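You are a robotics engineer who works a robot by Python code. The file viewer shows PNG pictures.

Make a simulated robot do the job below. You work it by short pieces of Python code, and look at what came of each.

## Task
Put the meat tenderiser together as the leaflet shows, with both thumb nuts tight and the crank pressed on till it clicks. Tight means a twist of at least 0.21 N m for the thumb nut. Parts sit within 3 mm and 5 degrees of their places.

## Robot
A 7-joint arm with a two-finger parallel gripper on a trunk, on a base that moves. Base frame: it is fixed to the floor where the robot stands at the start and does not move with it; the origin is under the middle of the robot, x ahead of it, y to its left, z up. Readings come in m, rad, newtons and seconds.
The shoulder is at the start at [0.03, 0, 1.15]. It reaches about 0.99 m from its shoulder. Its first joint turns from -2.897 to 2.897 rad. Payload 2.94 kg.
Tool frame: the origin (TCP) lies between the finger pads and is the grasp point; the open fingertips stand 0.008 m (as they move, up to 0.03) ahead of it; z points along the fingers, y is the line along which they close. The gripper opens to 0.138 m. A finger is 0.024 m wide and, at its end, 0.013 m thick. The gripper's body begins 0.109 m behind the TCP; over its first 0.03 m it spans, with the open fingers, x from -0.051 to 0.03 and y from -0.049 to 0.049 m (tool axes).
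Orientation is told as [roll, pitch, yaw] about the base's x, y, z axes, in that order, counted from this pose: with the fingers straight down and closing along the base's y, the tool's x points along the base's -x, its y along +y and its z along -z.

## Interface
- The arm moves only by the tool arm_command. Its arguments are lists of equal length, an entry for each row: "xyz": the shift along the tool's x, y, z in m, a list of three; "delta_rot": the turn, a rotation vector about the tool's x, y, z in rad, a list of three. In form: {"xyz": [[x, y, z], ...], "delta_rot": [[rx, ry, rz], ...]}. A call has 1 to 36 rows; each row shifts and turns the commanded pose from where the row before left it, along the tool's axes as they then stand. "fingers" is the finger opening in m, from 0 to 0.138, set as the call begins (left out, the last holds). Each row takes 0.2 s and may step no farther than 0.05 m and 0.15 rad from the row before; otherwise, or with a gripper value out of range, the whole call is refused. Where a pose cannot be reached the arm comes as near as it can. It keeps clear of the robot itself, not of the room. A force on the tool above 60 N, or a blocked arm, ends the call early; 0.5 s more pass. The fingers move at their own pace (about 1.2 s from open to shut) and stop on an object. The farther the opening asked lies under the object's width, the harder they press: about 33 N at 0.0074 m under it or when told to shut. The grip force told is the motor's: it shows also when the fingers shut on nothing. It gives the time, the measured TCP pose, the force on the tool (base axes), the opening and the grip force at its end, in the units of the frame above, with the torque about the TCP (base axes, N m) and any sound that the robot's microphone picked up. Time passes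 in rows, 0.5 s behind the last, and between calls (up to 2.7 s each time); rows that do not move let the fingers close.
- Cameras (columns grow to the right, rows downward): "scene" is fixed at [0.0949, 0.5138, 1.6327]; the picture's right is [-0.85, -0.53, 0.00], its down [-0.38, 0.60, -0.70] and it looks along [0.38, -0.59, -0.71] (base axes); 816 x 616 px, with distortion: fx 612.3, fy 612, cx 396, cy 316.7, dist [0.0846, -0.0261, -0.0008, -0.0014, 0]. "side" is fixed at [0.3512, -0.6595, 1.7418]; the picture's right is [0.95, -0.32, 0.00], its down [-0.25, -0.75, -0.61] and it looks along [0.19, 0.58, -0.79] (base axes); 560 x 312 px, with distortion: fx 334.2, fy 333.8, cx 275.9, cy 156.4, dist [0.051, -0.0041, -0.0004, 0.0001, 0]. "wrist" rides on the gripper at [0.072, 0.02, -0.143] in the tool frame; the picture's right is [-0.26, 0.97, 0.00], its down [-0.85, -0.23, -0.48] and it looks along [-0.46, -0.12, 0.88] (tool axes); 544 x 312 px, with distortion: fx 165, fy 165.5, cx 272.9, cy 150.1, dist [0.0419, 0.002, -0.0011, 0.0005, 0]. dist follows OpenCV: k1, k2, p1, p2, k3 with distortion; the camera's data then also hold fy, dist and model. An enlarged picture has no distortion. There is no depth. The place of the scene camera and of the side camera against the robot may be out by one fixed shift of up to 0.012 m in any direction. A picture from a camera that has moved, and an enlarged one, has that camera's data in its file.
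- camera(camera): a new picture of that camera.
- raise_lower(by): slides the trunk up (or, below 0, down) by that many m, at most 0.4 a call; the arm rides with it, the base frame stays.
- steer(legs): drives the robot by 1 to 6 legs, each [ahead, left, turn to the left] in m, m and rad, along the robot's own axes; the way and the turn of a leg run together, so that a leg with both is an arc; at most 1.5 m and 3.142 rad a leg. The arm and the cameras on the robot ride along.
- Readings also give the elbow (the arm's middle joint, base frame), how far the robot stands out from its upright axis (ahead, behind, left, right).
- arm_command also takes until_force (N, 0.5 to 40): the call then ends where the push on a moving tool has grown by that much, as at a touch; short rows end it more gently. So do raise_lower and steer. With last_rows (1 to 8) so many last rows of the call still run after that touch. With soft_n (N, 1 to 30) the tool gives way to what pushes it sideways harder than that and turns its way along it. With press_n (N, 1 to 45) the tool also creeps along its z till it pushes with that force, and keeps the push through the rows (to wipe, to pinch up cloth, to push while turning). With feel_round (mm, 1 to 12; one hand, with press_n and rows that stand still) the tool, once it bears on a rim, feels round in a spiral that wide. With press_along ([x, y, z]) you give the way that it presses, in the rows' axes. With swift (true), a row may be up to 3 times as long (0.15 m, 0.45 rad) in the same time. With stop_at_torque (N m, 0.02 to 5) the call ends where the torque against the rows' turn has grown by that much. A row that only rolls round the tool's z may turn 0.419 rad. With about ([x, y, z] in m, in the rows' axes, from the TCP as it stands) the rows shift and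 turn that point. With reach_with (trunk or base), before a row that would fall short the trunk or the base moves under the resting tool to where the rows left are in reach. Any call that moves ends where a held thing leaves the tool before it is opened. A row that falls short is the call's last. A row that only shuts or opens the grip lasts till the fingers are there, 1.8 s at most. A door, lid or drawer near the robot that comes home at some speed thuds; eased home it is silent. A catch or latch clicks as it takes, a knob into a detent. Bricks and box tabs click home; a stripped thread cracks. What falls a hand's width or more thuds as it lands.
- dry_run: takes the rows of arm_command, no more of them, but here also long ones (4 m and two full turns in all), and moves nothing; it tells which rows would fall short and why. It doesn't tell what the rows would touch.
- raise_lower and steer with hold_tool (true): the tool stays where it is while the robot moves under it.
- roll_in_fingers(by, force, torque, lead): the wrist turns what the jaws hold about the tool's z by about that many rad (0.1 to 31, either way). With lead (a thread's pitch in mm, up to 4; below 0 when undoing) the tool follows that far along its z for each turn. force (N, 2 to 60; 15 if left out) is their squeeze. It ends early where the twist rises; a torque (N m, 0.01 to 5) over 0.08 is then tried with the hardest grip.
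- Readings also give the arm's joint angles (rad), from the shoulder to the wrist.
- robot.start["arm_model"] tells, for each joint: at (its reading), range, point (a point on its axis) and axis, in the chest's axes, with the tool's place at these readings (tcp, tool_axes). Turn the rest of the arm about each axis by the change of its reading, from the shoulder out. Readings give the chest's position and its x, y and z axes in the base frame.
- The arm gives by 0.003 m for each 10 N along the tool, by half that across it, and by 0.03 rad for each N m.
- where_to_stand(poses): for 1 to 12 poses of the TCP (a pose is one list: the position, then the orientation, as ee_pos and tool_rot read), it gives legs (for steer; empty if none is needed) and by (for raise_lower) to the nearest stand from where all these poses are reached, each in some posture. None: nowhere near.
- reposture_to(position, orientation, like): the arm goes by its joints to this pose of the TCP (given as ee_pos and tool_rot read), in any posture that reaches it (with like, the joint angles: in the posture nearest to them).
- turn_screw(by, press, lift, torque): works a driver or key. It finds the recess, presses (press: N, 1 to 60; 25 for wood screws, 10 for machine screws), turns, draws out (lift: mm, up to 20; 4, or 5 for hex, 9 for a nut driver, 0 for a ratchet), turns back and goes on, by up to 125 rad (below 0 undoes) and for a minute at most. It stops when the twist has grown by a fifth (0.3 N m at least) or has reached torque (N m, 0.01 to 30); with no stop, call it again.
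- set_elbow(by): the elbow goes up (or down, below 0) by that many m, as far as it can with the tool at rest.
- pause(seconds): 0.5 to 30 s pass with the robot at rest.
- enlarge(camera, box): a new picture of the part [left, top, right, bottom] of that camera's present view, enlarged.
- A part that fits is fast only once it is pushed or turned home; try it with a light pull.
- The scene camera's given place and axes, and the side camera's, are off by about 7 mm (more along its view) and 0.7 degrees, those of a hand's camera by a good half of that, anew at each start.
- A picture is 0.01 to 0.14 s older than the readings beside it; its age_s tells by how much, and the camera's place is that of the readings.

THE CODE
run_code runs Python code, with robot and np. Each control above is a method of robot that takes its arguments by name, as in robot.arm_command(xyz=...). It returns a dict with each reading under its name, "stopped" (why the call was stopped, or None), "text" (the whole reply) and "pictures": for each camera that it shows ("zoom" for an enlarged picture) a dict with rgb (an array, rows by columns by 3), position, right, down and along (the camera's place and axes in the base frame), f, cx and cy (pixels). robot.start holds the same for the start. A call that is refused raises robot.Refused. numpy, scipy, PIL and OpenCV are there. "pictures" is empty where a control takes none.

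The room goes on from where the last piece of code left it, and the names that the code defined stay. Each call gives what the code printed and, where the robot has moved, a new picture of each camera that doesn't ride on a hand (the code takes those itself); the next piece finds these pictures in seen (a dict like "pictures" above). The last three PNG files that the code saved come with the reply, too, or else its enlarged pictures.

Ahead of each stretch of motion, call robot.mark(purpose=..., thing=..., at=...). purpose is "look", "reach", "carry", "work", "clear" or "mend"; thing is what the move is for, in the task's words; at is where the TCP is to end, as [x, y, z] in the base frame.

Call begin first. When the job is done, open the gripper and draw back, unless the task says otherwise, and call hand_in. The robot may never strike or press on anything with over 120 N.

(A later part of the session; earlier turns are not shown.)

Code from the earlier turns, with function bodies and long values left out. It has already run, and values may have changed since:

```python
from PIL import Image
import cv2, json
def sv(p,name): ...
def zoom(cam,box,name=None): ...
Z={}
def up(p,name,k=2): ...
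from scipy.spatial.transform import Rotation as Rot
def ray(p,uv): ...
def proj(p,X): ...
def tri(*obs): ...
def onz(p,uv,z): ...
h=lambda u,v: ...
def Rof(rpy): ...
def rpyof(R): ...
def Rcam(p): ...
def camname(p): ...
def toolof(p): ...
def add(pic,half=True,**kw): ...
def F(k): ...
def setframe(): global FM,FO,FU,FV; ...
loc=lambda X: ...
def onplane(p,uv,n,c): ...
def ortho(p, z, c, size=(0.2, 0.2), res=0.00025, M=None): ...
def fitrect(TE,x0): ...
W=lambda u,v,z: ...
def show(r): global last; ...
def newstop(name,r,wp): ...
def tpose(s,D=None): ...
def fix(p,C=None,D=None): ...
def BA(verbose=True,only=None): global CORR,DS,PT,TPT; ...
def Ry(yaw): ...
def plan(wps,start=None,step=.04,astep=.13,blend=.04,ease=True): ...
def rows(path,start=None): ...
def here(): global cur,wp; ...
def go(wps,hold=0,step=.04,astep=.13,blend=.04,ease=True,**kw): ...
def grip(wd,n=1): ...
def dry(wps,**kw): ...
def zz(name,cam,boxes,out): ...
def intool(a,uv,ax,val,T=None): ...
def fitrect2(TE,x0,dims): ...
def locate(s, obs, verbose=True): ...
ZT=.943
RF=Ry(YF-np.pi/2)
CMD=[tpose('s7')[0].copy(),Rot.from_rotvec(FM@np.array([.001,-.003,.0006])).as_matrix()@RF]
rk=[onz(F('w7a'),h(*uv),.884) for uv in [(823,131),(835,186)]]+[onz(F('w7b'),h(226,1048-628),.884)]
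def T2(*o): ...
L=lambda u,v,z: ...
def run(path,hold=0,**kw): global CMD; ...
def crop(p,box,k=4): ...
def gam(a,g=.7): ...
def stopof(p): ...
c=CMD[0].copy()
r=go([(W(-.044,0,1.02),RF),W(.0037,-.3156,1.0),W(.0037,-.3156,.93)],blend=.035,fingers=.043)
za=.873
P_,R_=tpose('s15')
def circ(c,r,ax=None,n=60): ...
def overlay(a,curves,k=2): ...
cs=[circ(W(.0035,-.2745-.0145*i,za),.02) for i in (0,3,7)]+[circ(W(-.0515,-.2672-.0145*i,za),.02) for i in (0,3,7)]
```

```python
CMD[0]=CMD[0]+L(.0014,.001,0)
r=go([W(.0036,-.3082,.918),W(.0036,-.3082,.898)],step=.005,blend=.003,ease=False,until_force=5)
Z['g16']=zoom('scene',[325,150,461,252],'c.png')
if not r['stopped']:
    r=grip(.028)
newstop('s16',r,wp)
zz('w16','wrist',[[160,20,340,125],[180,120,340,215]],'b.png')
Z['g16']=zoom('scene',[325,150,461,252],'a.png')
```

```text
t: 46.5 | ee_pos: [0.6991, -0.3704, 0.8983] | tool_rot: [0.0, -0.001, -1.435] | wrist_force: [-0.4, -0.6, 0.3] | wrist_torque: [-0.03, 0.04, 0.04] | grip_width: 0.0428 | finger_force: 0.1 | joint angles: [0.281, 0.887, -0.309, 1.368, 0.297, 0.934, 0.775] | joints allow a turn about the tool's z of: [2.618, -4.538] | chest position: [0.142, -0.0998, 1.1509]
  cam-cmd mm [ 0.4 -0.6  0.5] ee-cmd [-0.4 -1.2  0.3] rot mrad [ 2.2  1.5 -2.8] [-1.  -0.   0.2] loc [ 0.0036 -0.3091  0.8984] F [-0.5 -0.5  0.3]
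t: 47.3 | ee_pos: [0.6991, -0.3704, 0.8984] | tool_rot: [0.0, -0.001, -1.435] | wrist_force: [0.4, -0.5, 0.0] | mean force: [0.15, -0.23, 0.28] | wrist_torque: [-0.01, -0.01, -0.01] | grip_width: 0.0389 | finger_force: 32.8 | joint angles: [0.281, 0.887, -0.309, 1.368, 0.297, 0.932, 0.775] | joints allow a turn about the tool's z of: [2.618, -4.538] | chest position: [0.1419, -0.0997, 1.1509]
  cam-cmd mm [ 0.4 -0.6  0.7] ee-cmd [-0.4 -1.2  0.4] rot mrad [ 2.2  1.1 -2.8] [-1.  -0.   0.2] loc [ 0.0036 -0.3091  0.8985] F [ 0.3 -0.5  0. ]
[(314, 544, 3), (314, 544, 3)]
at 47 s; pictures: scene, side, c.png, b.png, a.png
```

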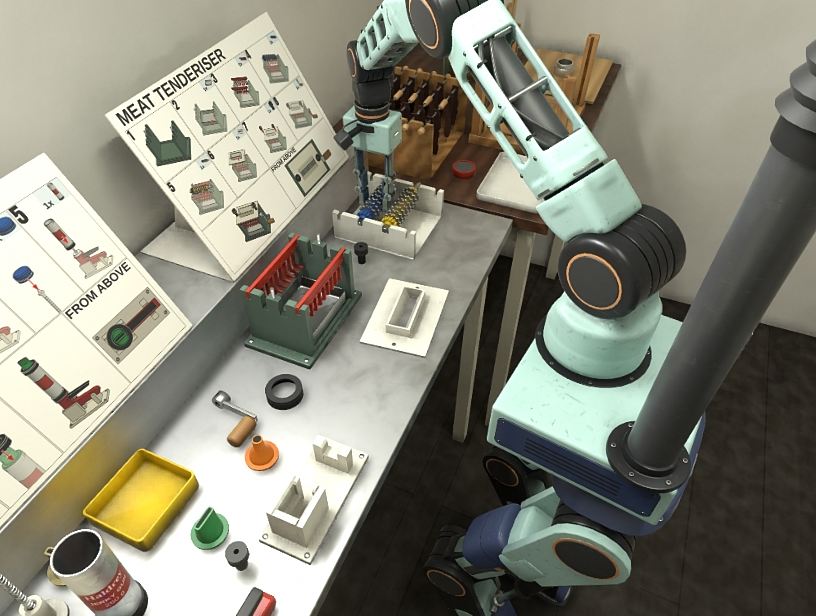

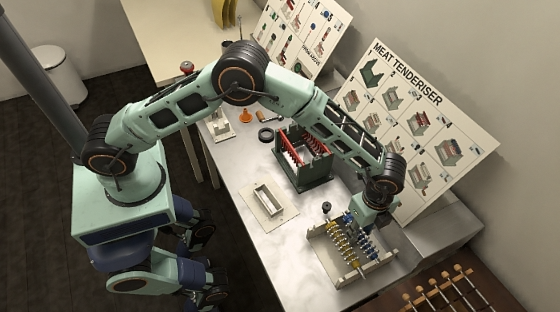

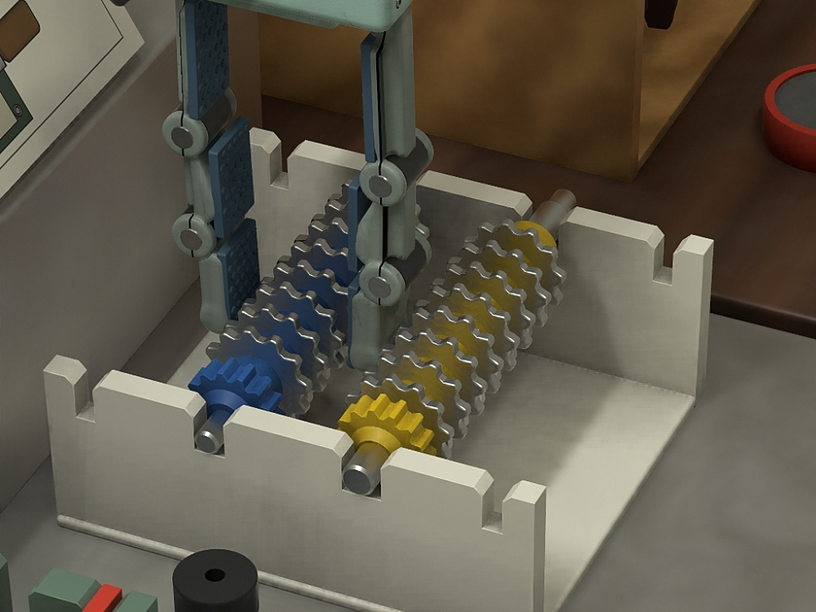

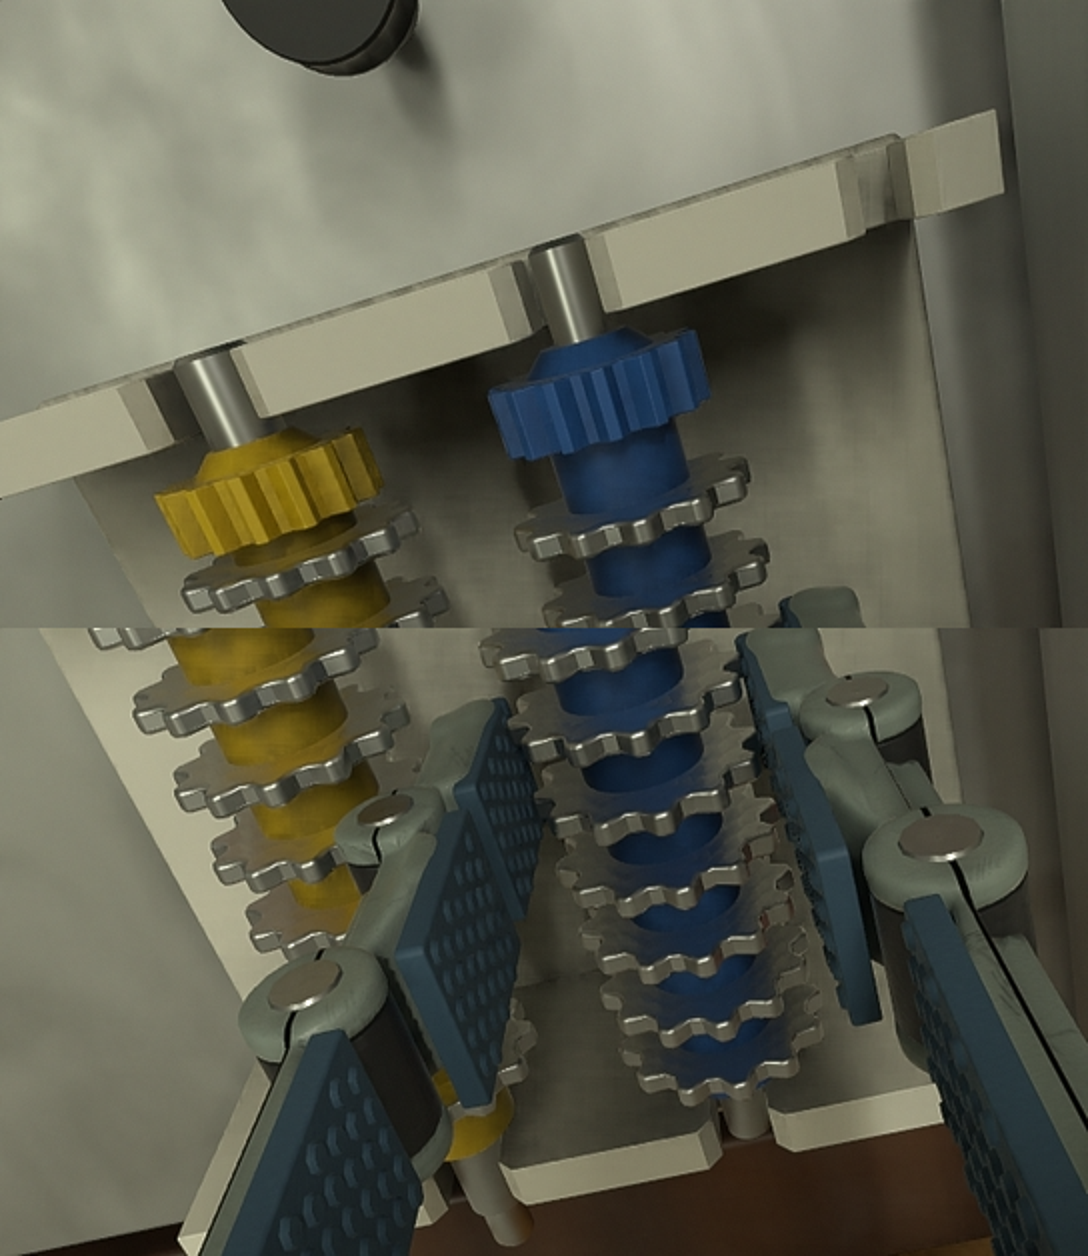

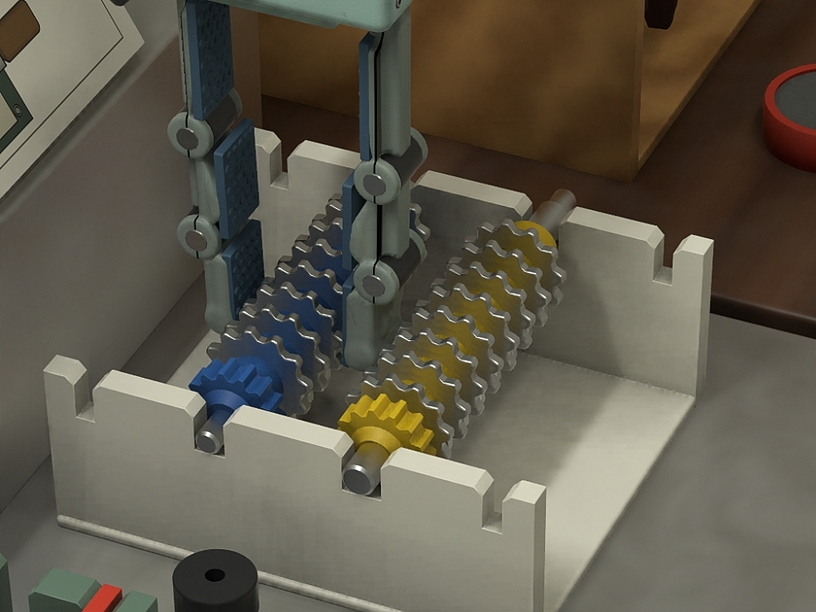

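```python
locate('s16',[('w16a',rk[0],h(994,109)),('w16a',rk[1],h(1005,193))])
P_,R_=tpose('s16'); bT=R_.T@(W(.0036,-.3156,.8726)-P_); print(bT)
print([loc(onz(F('w16a'),h(*uv),z)) for uv,z in [((556,243),.8766),((580,342),.8766),((600,370),.8905),((618,440),.8905)]])
bT[1]=0
RB=Rot.from_rotvec(-FV*np.radians(28)).as_matrix()@RF
tcp=lambda X,R_,t:X-R_@t
pth=[(tcp(W(.0036,-.3156,.92),RF,bT),RF),(tcp(W(.0036,-.30,1.0),RF,bT),RF),(tcp(W(.017,0,1.003),RB,bT),RB),(tcp(W(.017,0,.964),RB,bT),RB)]
dry(pth+[(tcp(W(.017,0,.934),RB,bT),RB)],blend=.03,step=.032)
```

```text
tool [ 0.0041 -0.3088  0.8987] tilt mrad [ 0.7  0.5 -1.4] -cmd [ 0.5 -0.6  0.7] res mm [ 0.3 -0.3 -0.2  0.2]
[-0.0068 -0.0005  0.0261]
[array([ 0.0041, -0.2339,  0.8766]), array([ 0.0034, -0.2473,  0.8766]), array([ 0.0065, -0.2505,  0.8905]), array([ 0.0062, -0.2602,  0.8905])]
18 every row is in reach
at 47 s; pictures: scene, side
```

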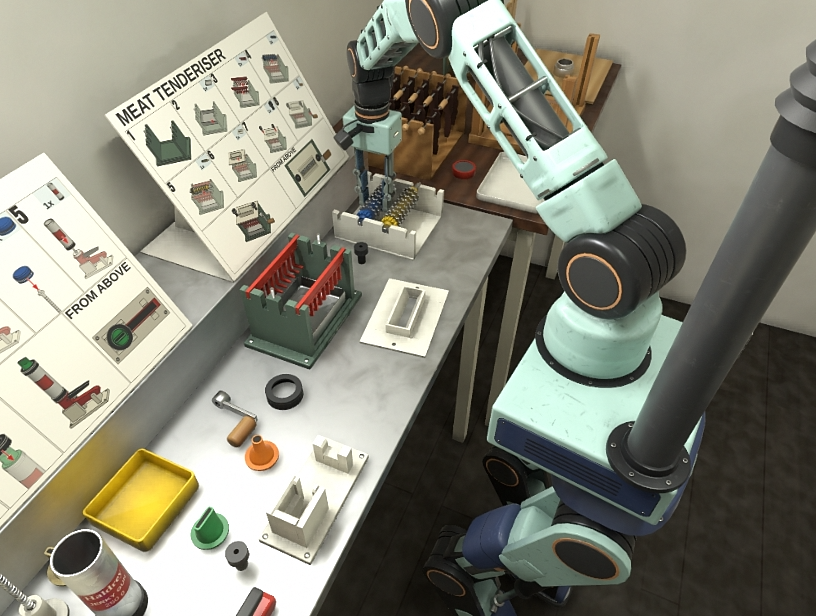

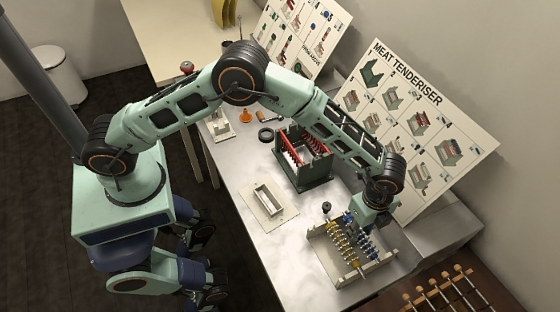

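```python
robot.mark(purpose='carry',thing='blue roller',at=tcp(W(.017,0,.934),RB,bT).tolist())
r=go(pth,blend=.03,step=.032)
newstop('s17',r,wp); Z['w17']=wp
zz('w17','wrist',[[160,10,360,125],[170,130,360,235]],'b.png')
Z['g17']=zoom('scene',[232,215,368,317],'a.png')
Z['g17_s']=zoom('side',[260,115,355,175]); up(Z['g17_s'],'c.png')
```

```text
t: 51.2 | ee_pos: [0.6584, -0.061, 0.9864] | tool_rot: [0.489, 0.001, -1.429] | wrist_force: [0.0, -0.9, -3.6] | wrist_torque: [0.05, 0.05, 0.01] | grip_width: 0.0389 | finger_force: 32.7 | joint angles: [-0.154, 0.264, -0.103, 2.248, 0.44, 0.159, 1.072] | joints allow a turn about the tool's z of: [2.618, -5.585] | chest position: [0.1421, -0.0998, 1.1509]
  cam-cmd mm [ 0.6 -1.9 -1.1] ee-cmd [-0.1 -4.1 -0.6] rot mrad [5.6 0.  9.2] [ 1.  -0.3  6.2] loc [0.005  0.0038 0.9861] F [-0.1 -0.9 -3.6]
[(314, 544, 3), (314, 544, 3)]
at 51 s; pictures: scene, side, b.png, a.png, c.png
```

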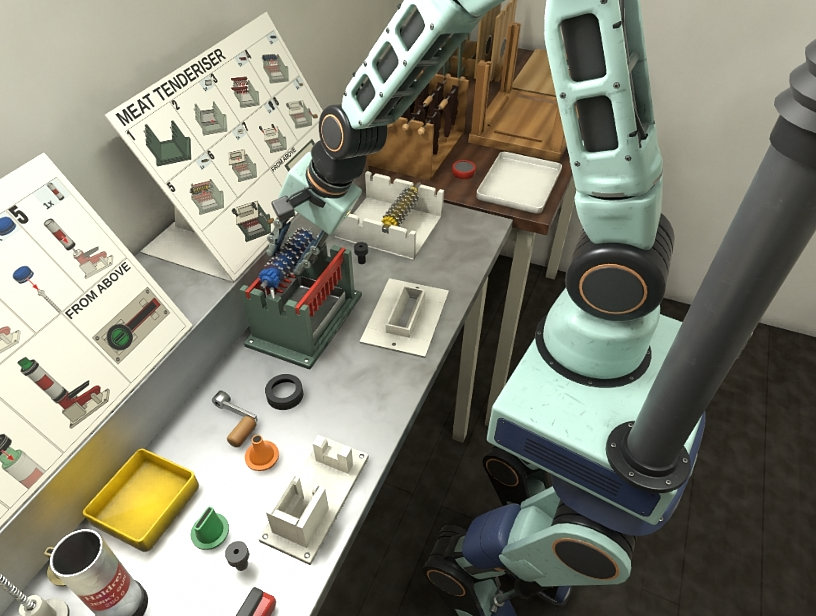

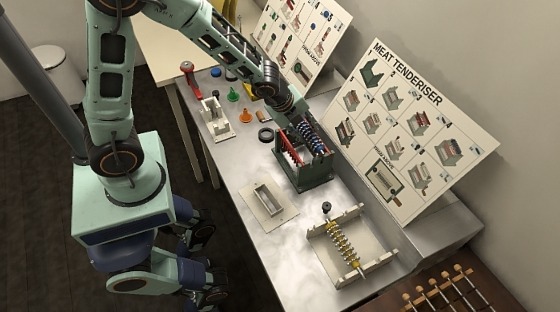

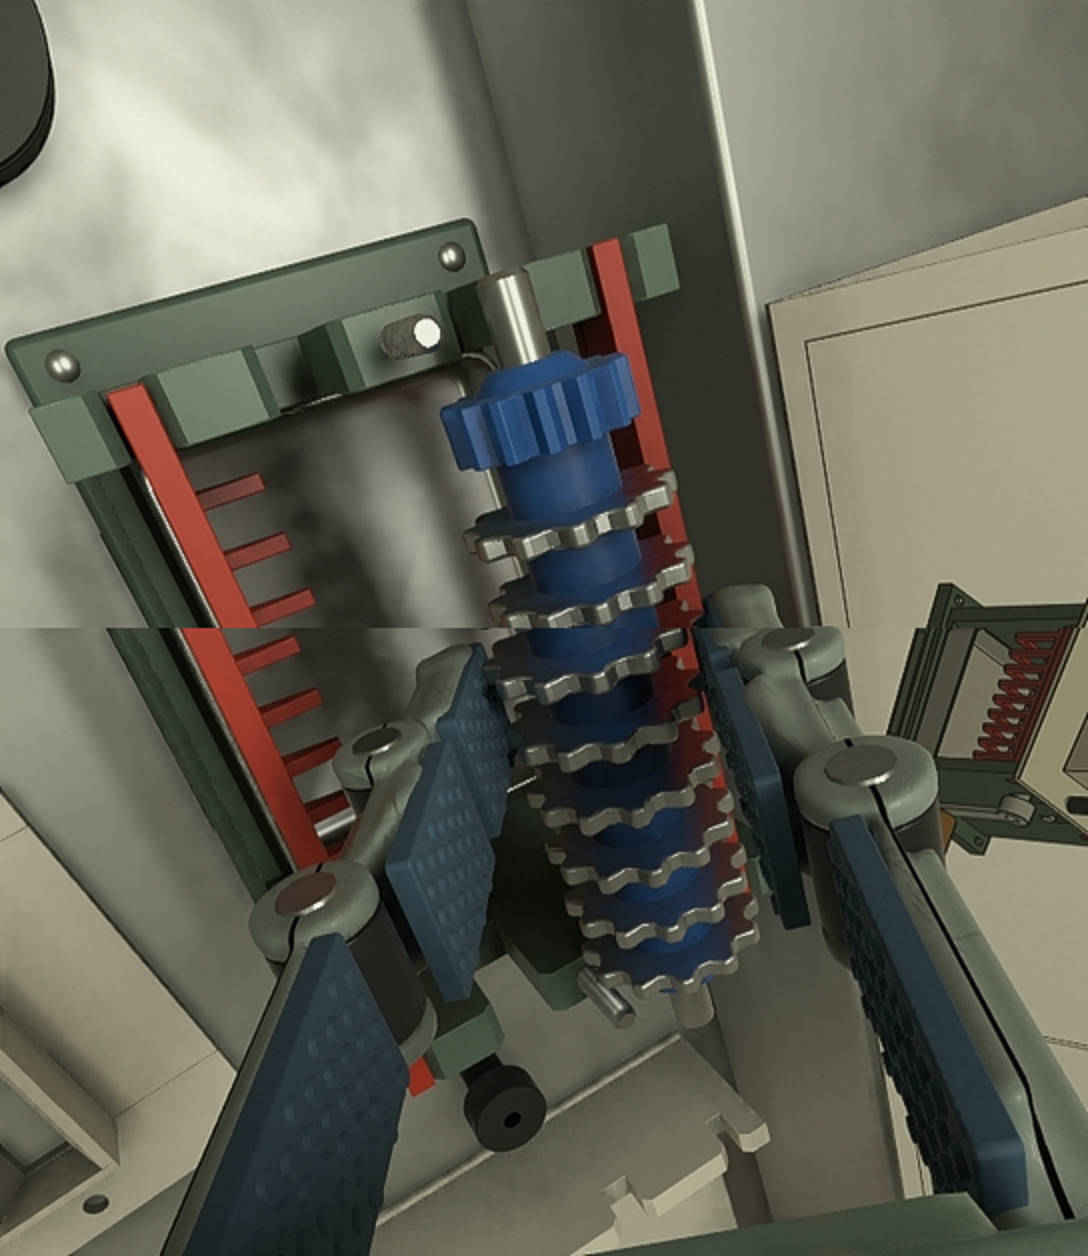

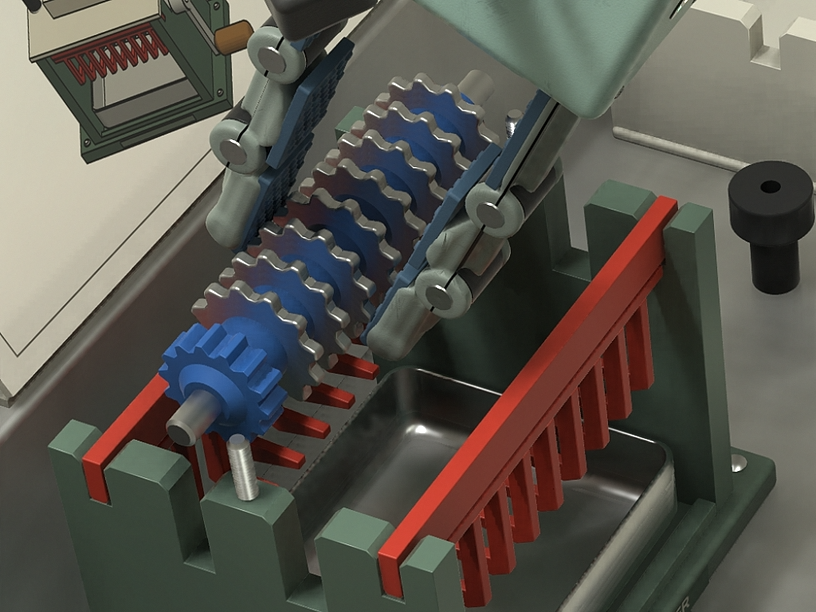

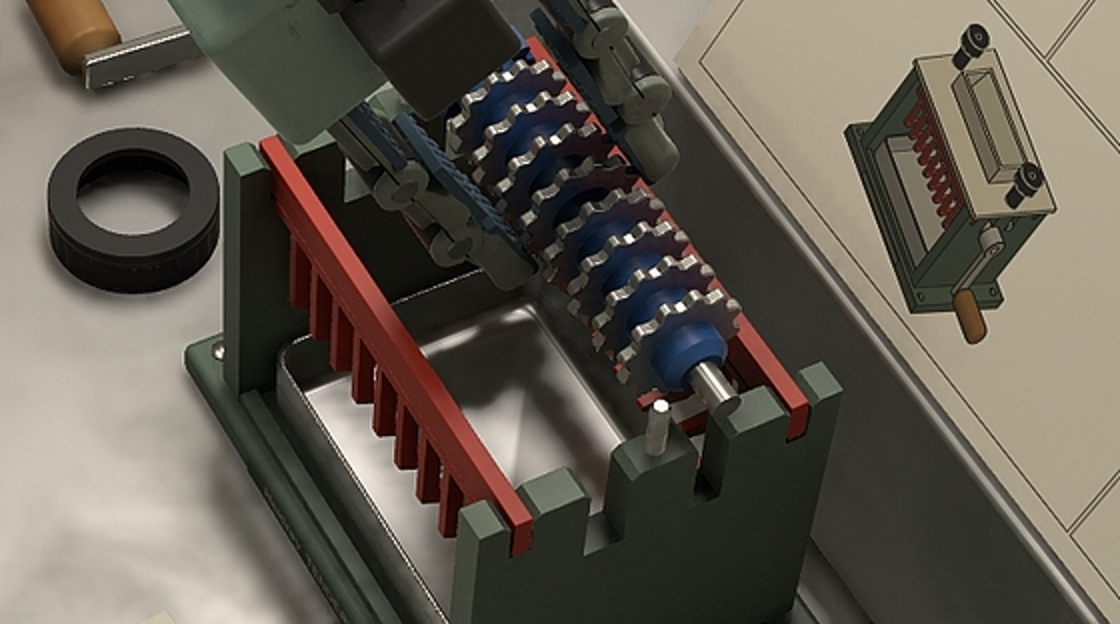

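```python
locate('s17',[('w17a',W(-.06,.081,ZT),h(28,409)),('w17a',W(-.06,.069,ZT),h(66,484)),('w17a',W(.06,.081,ZT),h(666,222)),('w17a',W(.06,.069,ZT),h(679,289)),('w17a',PT['studL'],h(426,332)),('w17a',PT['scrFL'],h(62,366)),('w17a',PT['scrBL'],h(451,257)),('w17b',PT['nut1'],h(512,1120-628)),('w17b',PT['covholeR'],h(96,1204-628)),('w17b',PT['studR'],h(626,1021-628))])
P_,R_=tpose('s17')
for s in (.0815,0,-.0815): print(loc(P_+R_@(bT+[s,0,0])))
print('L end',loc(onplane(F('g17'),(178,435),FV,W(0,.079,0))),'R end',loc(onplane(F('g17_s'),h(730,406),FV,W(0,-.084,0))))
print('tips',intool('g17',(240,251),0,.012,(P_,R_)),intool('g17',(365,345),0,.012,(P_,R_)),'knuckle',intool('g17',(470,305),0,.015,(P_,R_)),intool('g17',(440,294),0,.016,(P_,R_)),intool('g17',(231,152),0,.016,(P_,R_)))
```

```text
tool [0.0039 0.0046 0.9867] tilt mrad [   4.9 -489.     6.6] -cmd [-0.8 -2.3 -0.4] res mm [-0.6 -0.1 -0.1  0.1 -0.  -0.   0.1 -0.2  0.   0.2 -0.1  0.1  0.5  0.1  0.1  0.  -0.1  0.  -0.1 -0.2]
[0.0156 0.0794 0.9639]
[ 0.0162 -0.0021  0.9636]
[ 0.0168 -0.0836  0.9633]
L end [0.0159 0.079  0.9623] R end [ 0.0173 -0.084   0.9634]
tips [0.012  0.0194 0.0278] [ 0.012  -0.0229  0.0298] knuckle [ 0.015  -0.0425 -0.0148] [ 0.016  -0.0343 -0.0124] [ 0.016   0.0323 -0.0101]
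at 51 s; pictures: none, as the robot has not moved
```

```python
c=CMD[0].copy(); R2=Rot.from_rotvec(L(-.002,0,-.004)).as_matrix()@CMD[1]
r=go([(c+L(.0005,.0014,-.005),R2),c+L(.0005,.0014,-.0283)],step=.004,blend=.002,ease=False,until_force=5)
Z['g18']=zoom('scene',[232,215,368,317],'a.png')
Z['g18_s']=zoom('side',[260,115,355,175]); up(Z['g18_s'],'c.png')
```

```text
t: 53.4 | ee_pos: [0.6594, -0.0569, 0.9652] | tool_rot: [0.491, -0.005, -1.437] | wrist_force: [2.2, -1.1, -2.6] | wrist_torque: [-0.02, 0.02, -0.08] | grip_width: 0.0389 | finger_force: 32.5 | joint angles: [-0.126, 0.314, -0.051, 2.264, 0.463, 0.08, 1.063] | joints allow a turn about the tool's z of: [2.793, -5.76] | chest position: [0.1425, -0.1008, 1.1506] | stopped in row 8: the force on the tool changed by as much as was asked; the commanded pose now lies on the row's line, as far along as the tool got
  cam-cmd mm [ 1.2 -1.6  6.8] ee-cmd [ 0.9 -1.6  6.5] rot mrad [-1.2 -4.2  0.7] [-3.  -2.3  2.2] loc [0.0063 0.0066 0.9654] F [ 2.  -1.4 -2.6]
  CMD now [0.0052 0.0082 0.9654]
at 54 s; pictures: scene, side, a.png, c.png
```

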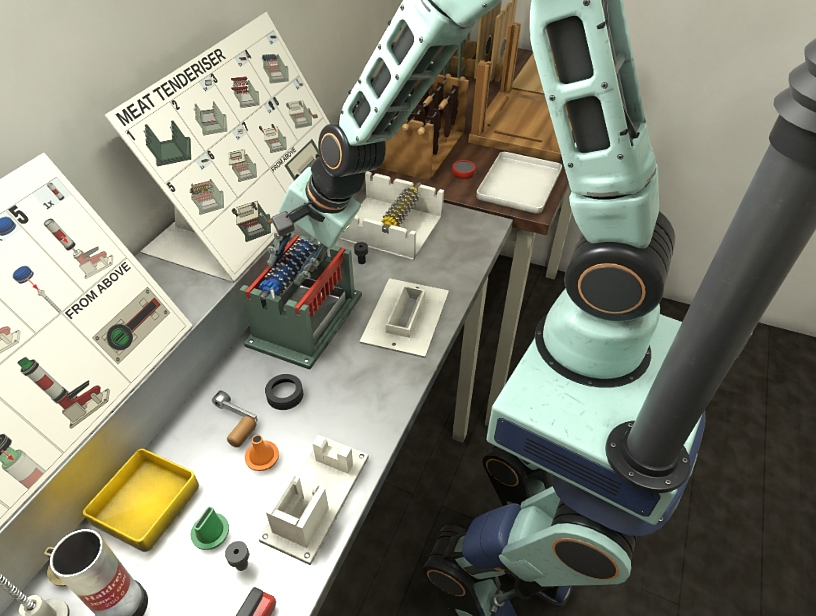

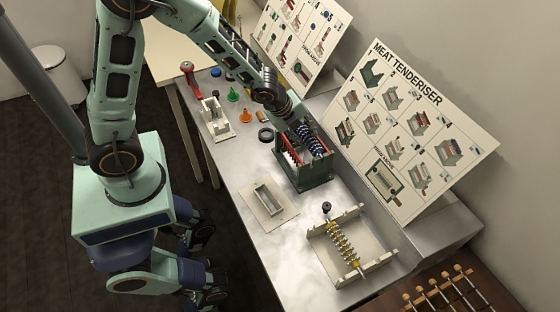

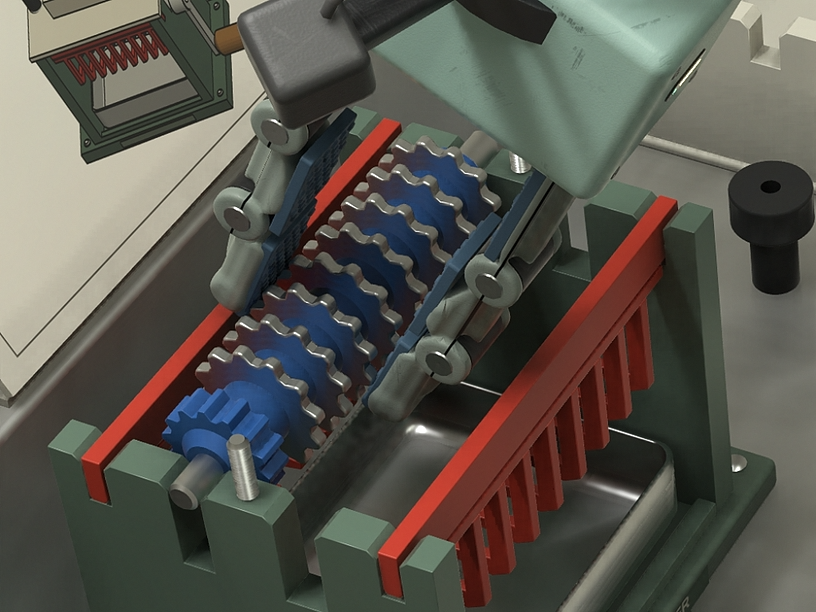

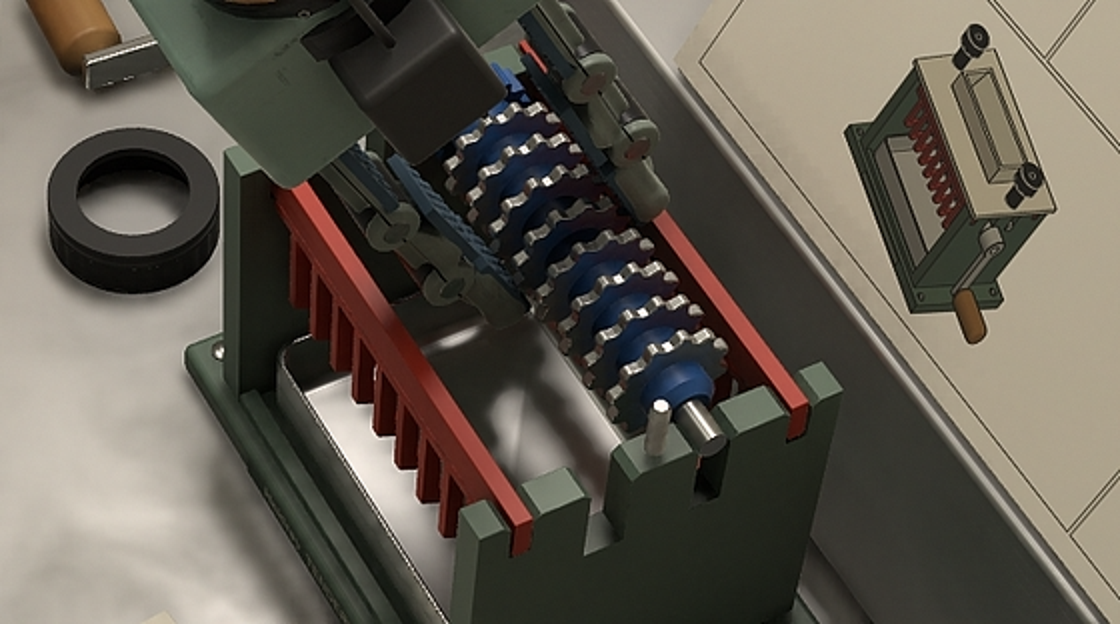

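```python
newstop('s18',r,wp)
print('L end',loc(onplane(F('g18'),(181,498),FV,W(0,.0812,0))),'R end',loc(onplane(F('g18_s'),h(716,445),FV,W(0,-.082,0))))
print('slot',[loc(onplane(F('g18'),uv,FV,W(0,.081,0))) for uv in [(184,564),(214,574)]],[loc(onplane(F('g18_s'),h(*uv),FV,W(0,-.081,0))) for uv in [(693,506),(718,496)]])
sv({'rgb':gam(np.hstack([crop(Z['g18'],(130,420,270,580)),crop(Z['g18_s'],(325,185,395,265),8)]))},'a.png')
zz('w18','wrist',[[160,10,360,125]],'b.png')
```

```text
L end [0.0177 0.0812 0.9404] R end [ 0.0166 -0.082   0.9432]
slot [array([0.0219, 0.081 , 0.9134]), array([0.0123, 0.081 , 0.9134])] [array([ 0.0133, -0.081 ,  0.9143]), array([ 0.0218, -0.081 ,  0.9141])]
[(314, 544, 3)]
at 54 s; pictures: a.png, b.png
```

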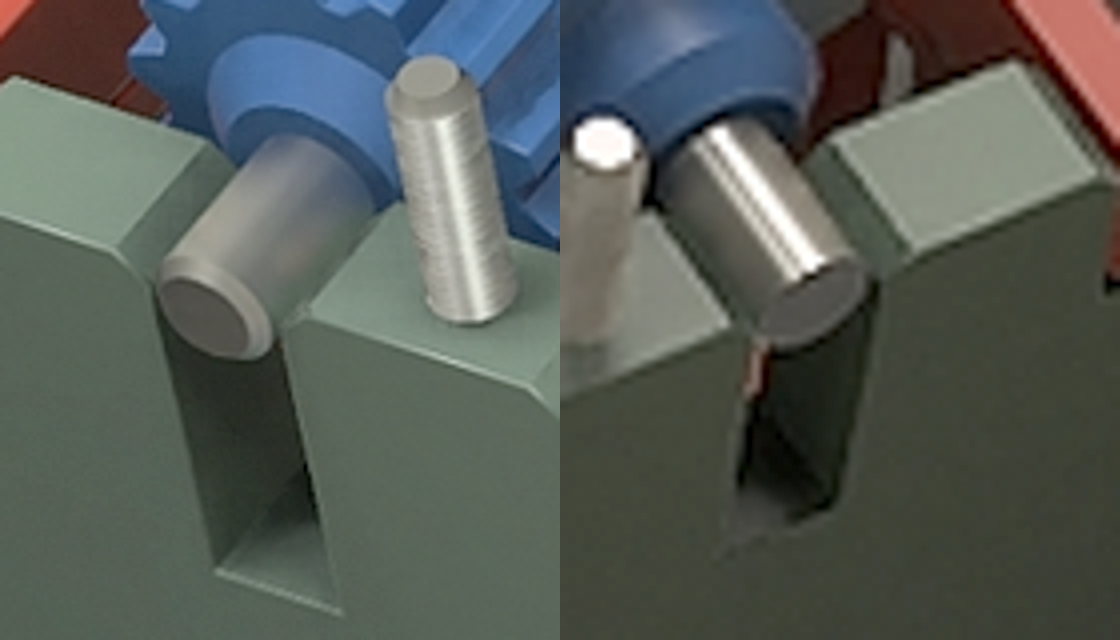

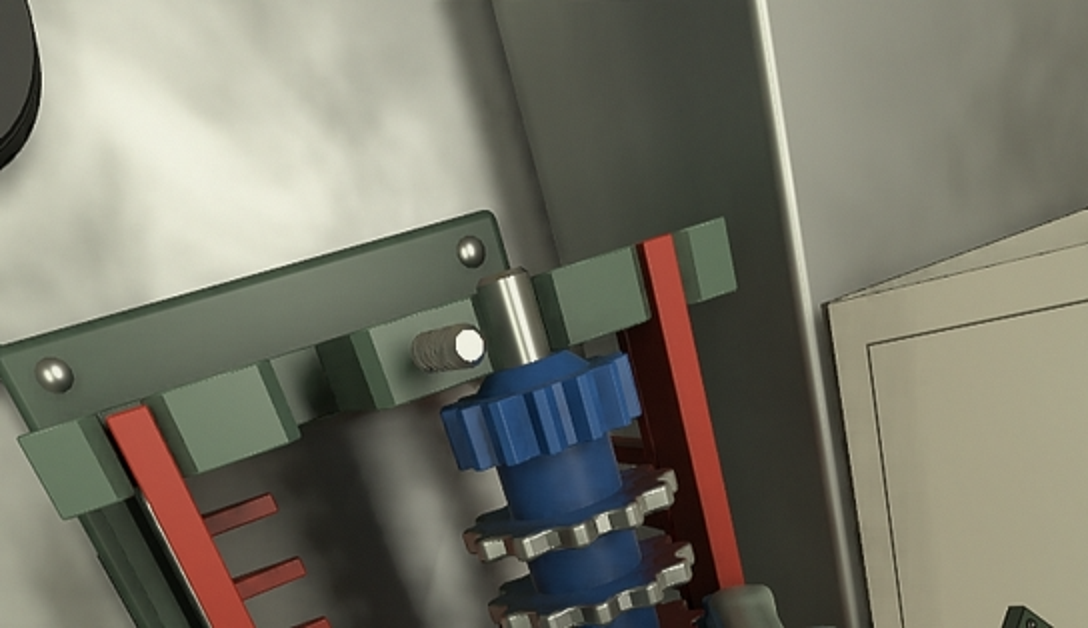

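```python
c=CMD[0].copy()
r=go([c+L(.001,-.0005,-.002),c+L(.001,-.0005,-.0065)],step=.0025,blend=.001,ease=False,hold=1)
Z['g19']=zoom('scene',[232,215,368,317],'a.png')
Z['g19_s']=zoom('side',[260,115,355,175]); up(Z['g19_s'],'c.png')
```

```text
t: 54.5 | ee_pos: [0.6596, -0.0574, 0.9587] | tool_rot: [0.493, -0.006, -1.437] | wrist_force: [1.5, 0.2, -3.9] | wrist_torque: [-0.06, 0.01, -0.11] | grip_width: 0.0389 | finger_force: 32.7 | joint angles: [-0.087, 0.332, -0.012, 2.265, 0.469, 0.059, 1.049] | joints allow a turn about the tool's z of: [2.793, -5.76] | chest position: [0.1425, -0.1007, 1.1505]
  cam-cmd mm [ 0.1 -1.4 -1.2] ee-cmd [ 0.1 -1.6 -0.2] rot mrad [ 0.1 -5.   1.1] [-4.  -4.3  2.2] loc [0.0063 0.0062 0.9582] F [ 1.5 -0.  -3.9]
at 55 s; pictures: scene, side, a.png, c.png
```

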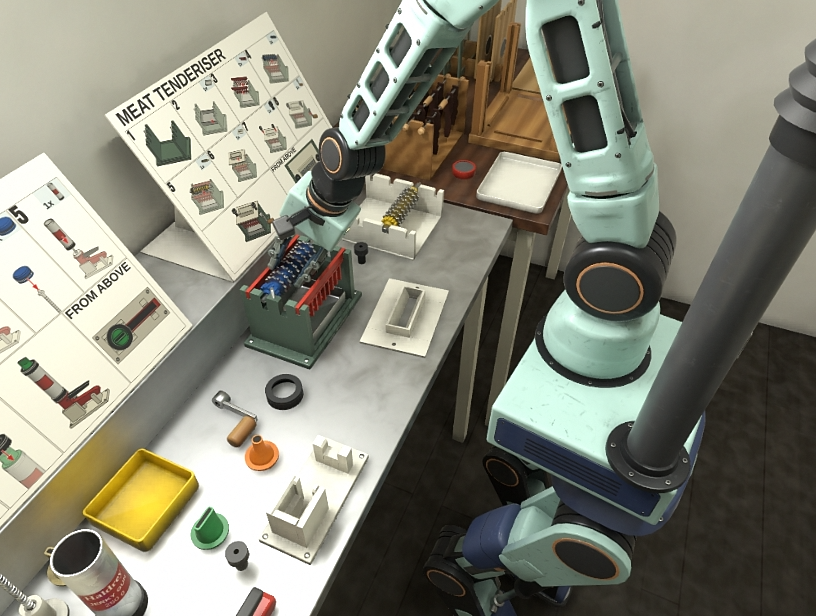

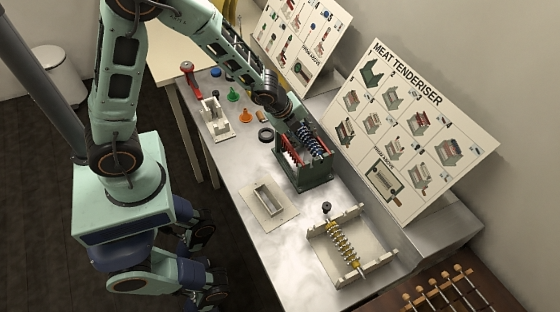

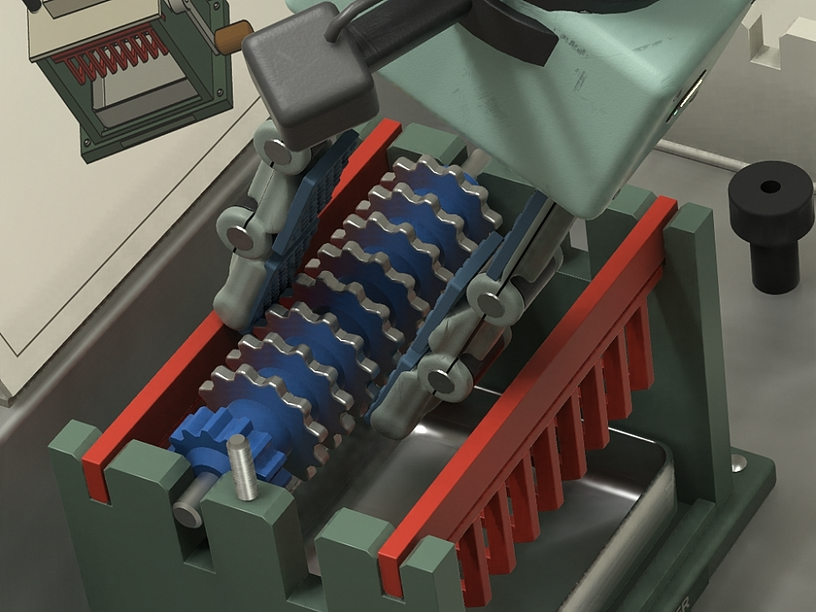

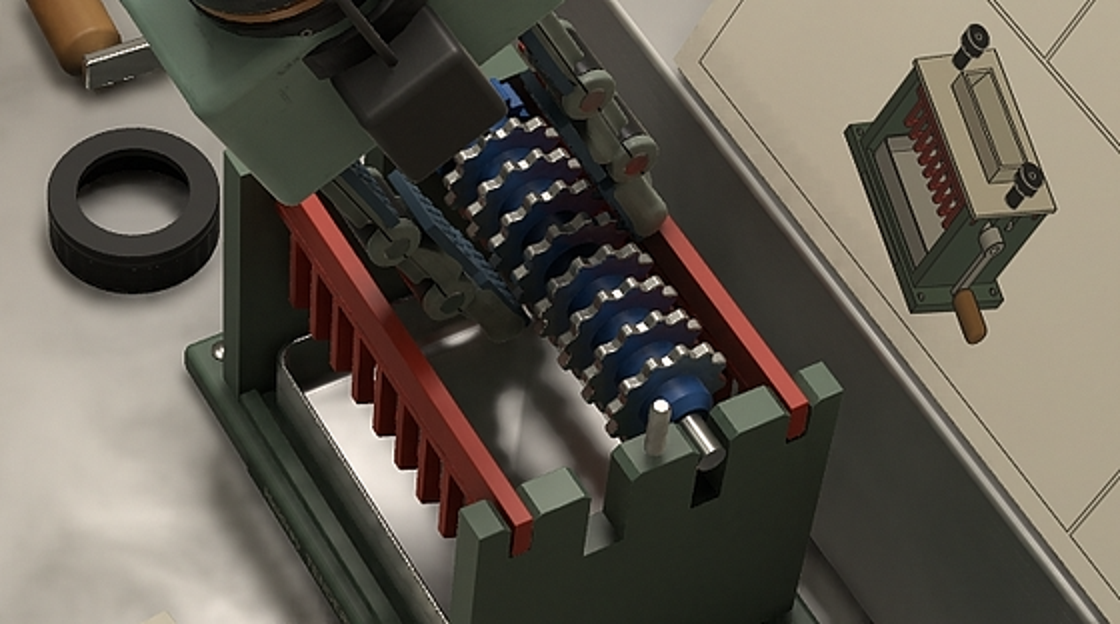

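```python
robot.mark(purpose='clear',thing='blue roller',at=(CMD[0]-CMD[1][:,2]*.06).tolist())
r=grip(.046); r=grip(.052)
Z['g20']=zoom('scene',[232,215,368,317],'a.png')
Z['g20_s']=zoom('side',[260,115,355,175]); up(Z['g20_s'],'c.png')
```

```text
t: 55.5 | ee_pos: [0.6584, -0.0577, 0.959] | tool_rot: [0.492, -0.006, -1.437] | wrist_force: [0.6, -0.4, 0.4] | mean force: [0.5, 0.3, -1.18] | wrist_torque: [0.02, -0.03, -0.02] | grip_width: 0.0457 | finger_force: 0.0 | joint angles: [-0.087, 0.332, -0.012, 2.264, 0.469, 0.063, 1.047] | joints allow a turn about the tool's z of: [2.793, -5.76] | chest position: [0.1421, -0.1007, 1.1506]
  cam-cmd mm [ 0.7 -2.  -0.7] ee-cmd [-1.1 -1.8  0.1] rot mrad [-1.3 -2.8  3.2] [-4.  -3.3  2.2] loc [0.006  0.0059 0.9586] F [ 0.5 -0.5  0.4]
t: 55.9 | ee_pos: [0.6583, -0.0577, 0.9589] | tool_rot: [0.492, -0.006, -1.437] | wrist_force: [0.6, 1.2, -0.1] | mean force: [-0.73, 0.28, -0.22] | wrist_torque: [-0.02, -0.02, 0.01] | grip_width: 0.0516 | finger_force: 0.0 | joint angles: [-0.087, 0.332, -0.012, 2.265, 0.469, 0.061, 1.047] | joints allow a turn about the tool's z of: [2.793, -5.76] | chest position: [0.142, -0.1007, 1.1506]
  cam-cmd mm [ 0.6 -2.  -0.8] ee-cmd [-1.2 -1.7  0. ] rot mrad [-1.3 -2.9  3.3] [-4.  -3.3  2.2] loc [0.0059 0.0059 0.9585] F [ 0.8  1.1 -0.1]
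at 56 s; pictures: scene, side, a.png, c.png
```

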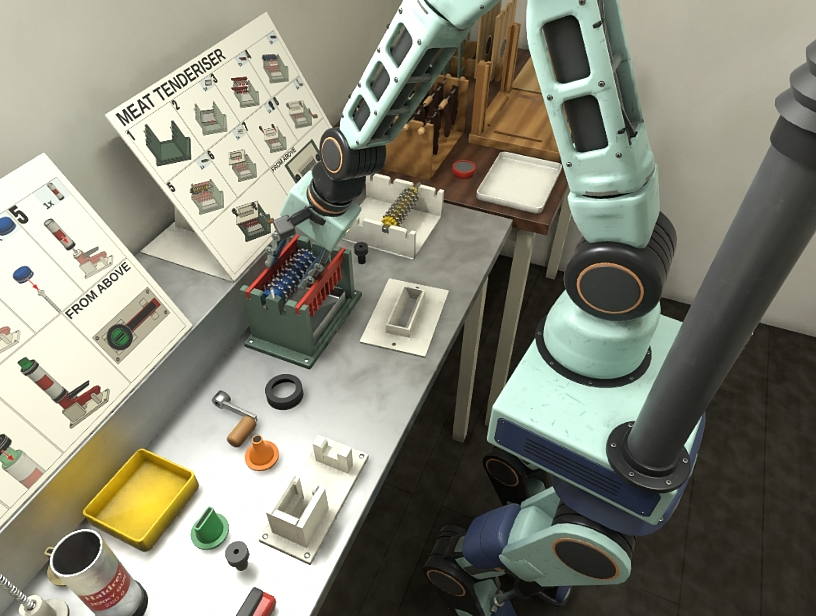

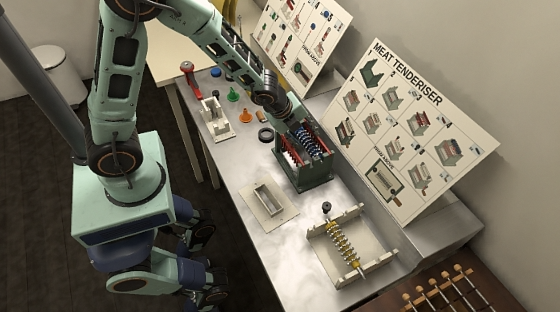

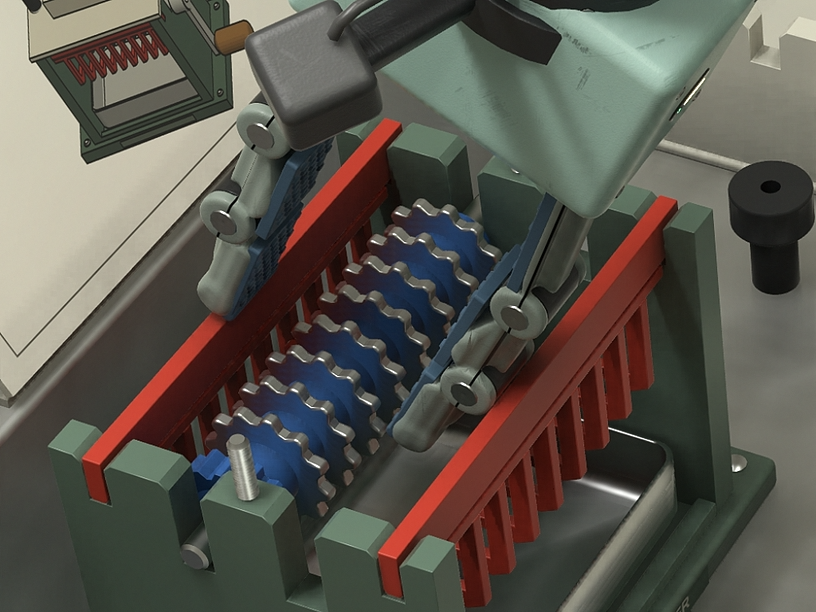

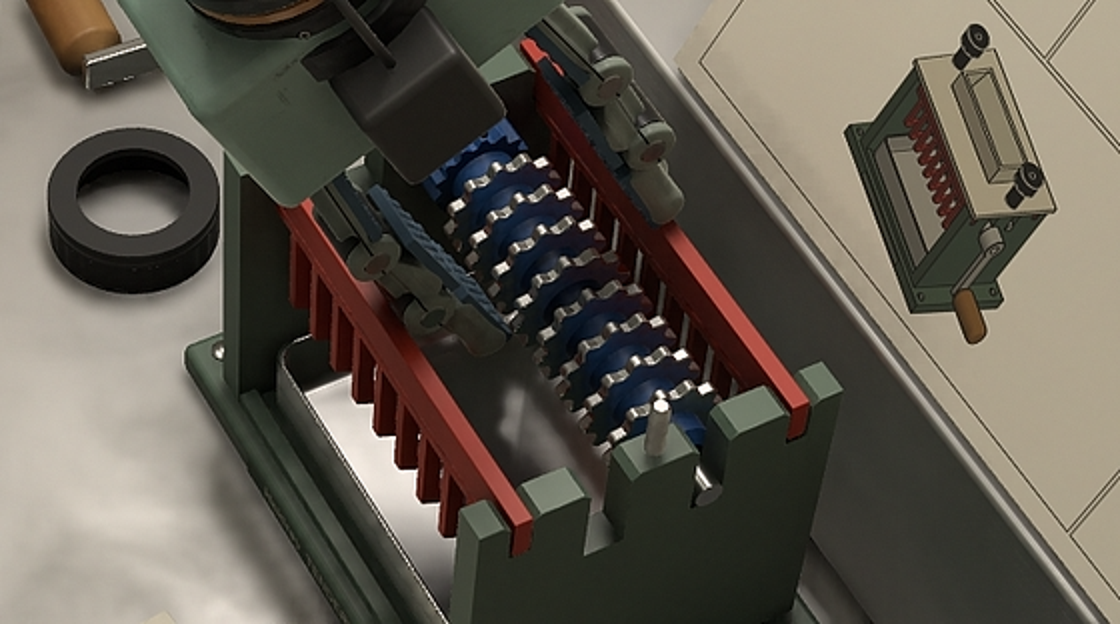

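```python
CMD[0]=CMD[0]+L(0,-.0012,0)
robot.mark(purpose='reach',thing='yellow roller',at=W(-.0522,-.3155,.9).tolist())
r=go([(CMD[0]+L(-.014,0,.08),CMD[1]),(W(-.0522,-.3155,1.0),RF),W(-.0522,-.3155,.9)],blend=.035)
newstop('s21',r,wp)
zz('w21','wrist',[[160,20,340,125],[180,120,340,225]],'b.png')
Z['g21']=zoom('scene',[325,150,461,252],'a.png')
```

```text
t: 59.6 | ee_pos: [0.6437, -0.3845, 0.8998] | tool_rot: [0.0, -0.003, -1.433] | wrist_force: [-0.3, -0.6, -0.6] | wrist_torque: [-0.02, -0.02, 0.0] | grip_width: 0.0516 | finger_force: 0.0 | joint angles: [0.281, 0.796, -0.375, 1.566, 0.356, 0.845, 0.641] | joints allow a turn about the tool's z of: [2.793, -4.538] | chest position: [0.1422, -0.1008, 1.1506]
  cam-cmd mm [1.3 0.1 0.3] ee-cmd [-1.4 -0.3 -0.2] rot mrad [-1.  -1.4 -0.1] [-3.  -0.   2.2] loc [-0.0523 -0.3156  0.9001] F [-0.4 -0.6 -0.6]
[(314, 544, 3), (314, 544, 3)]
at 60 s; pictures: scene, side, b.png, a.png
```

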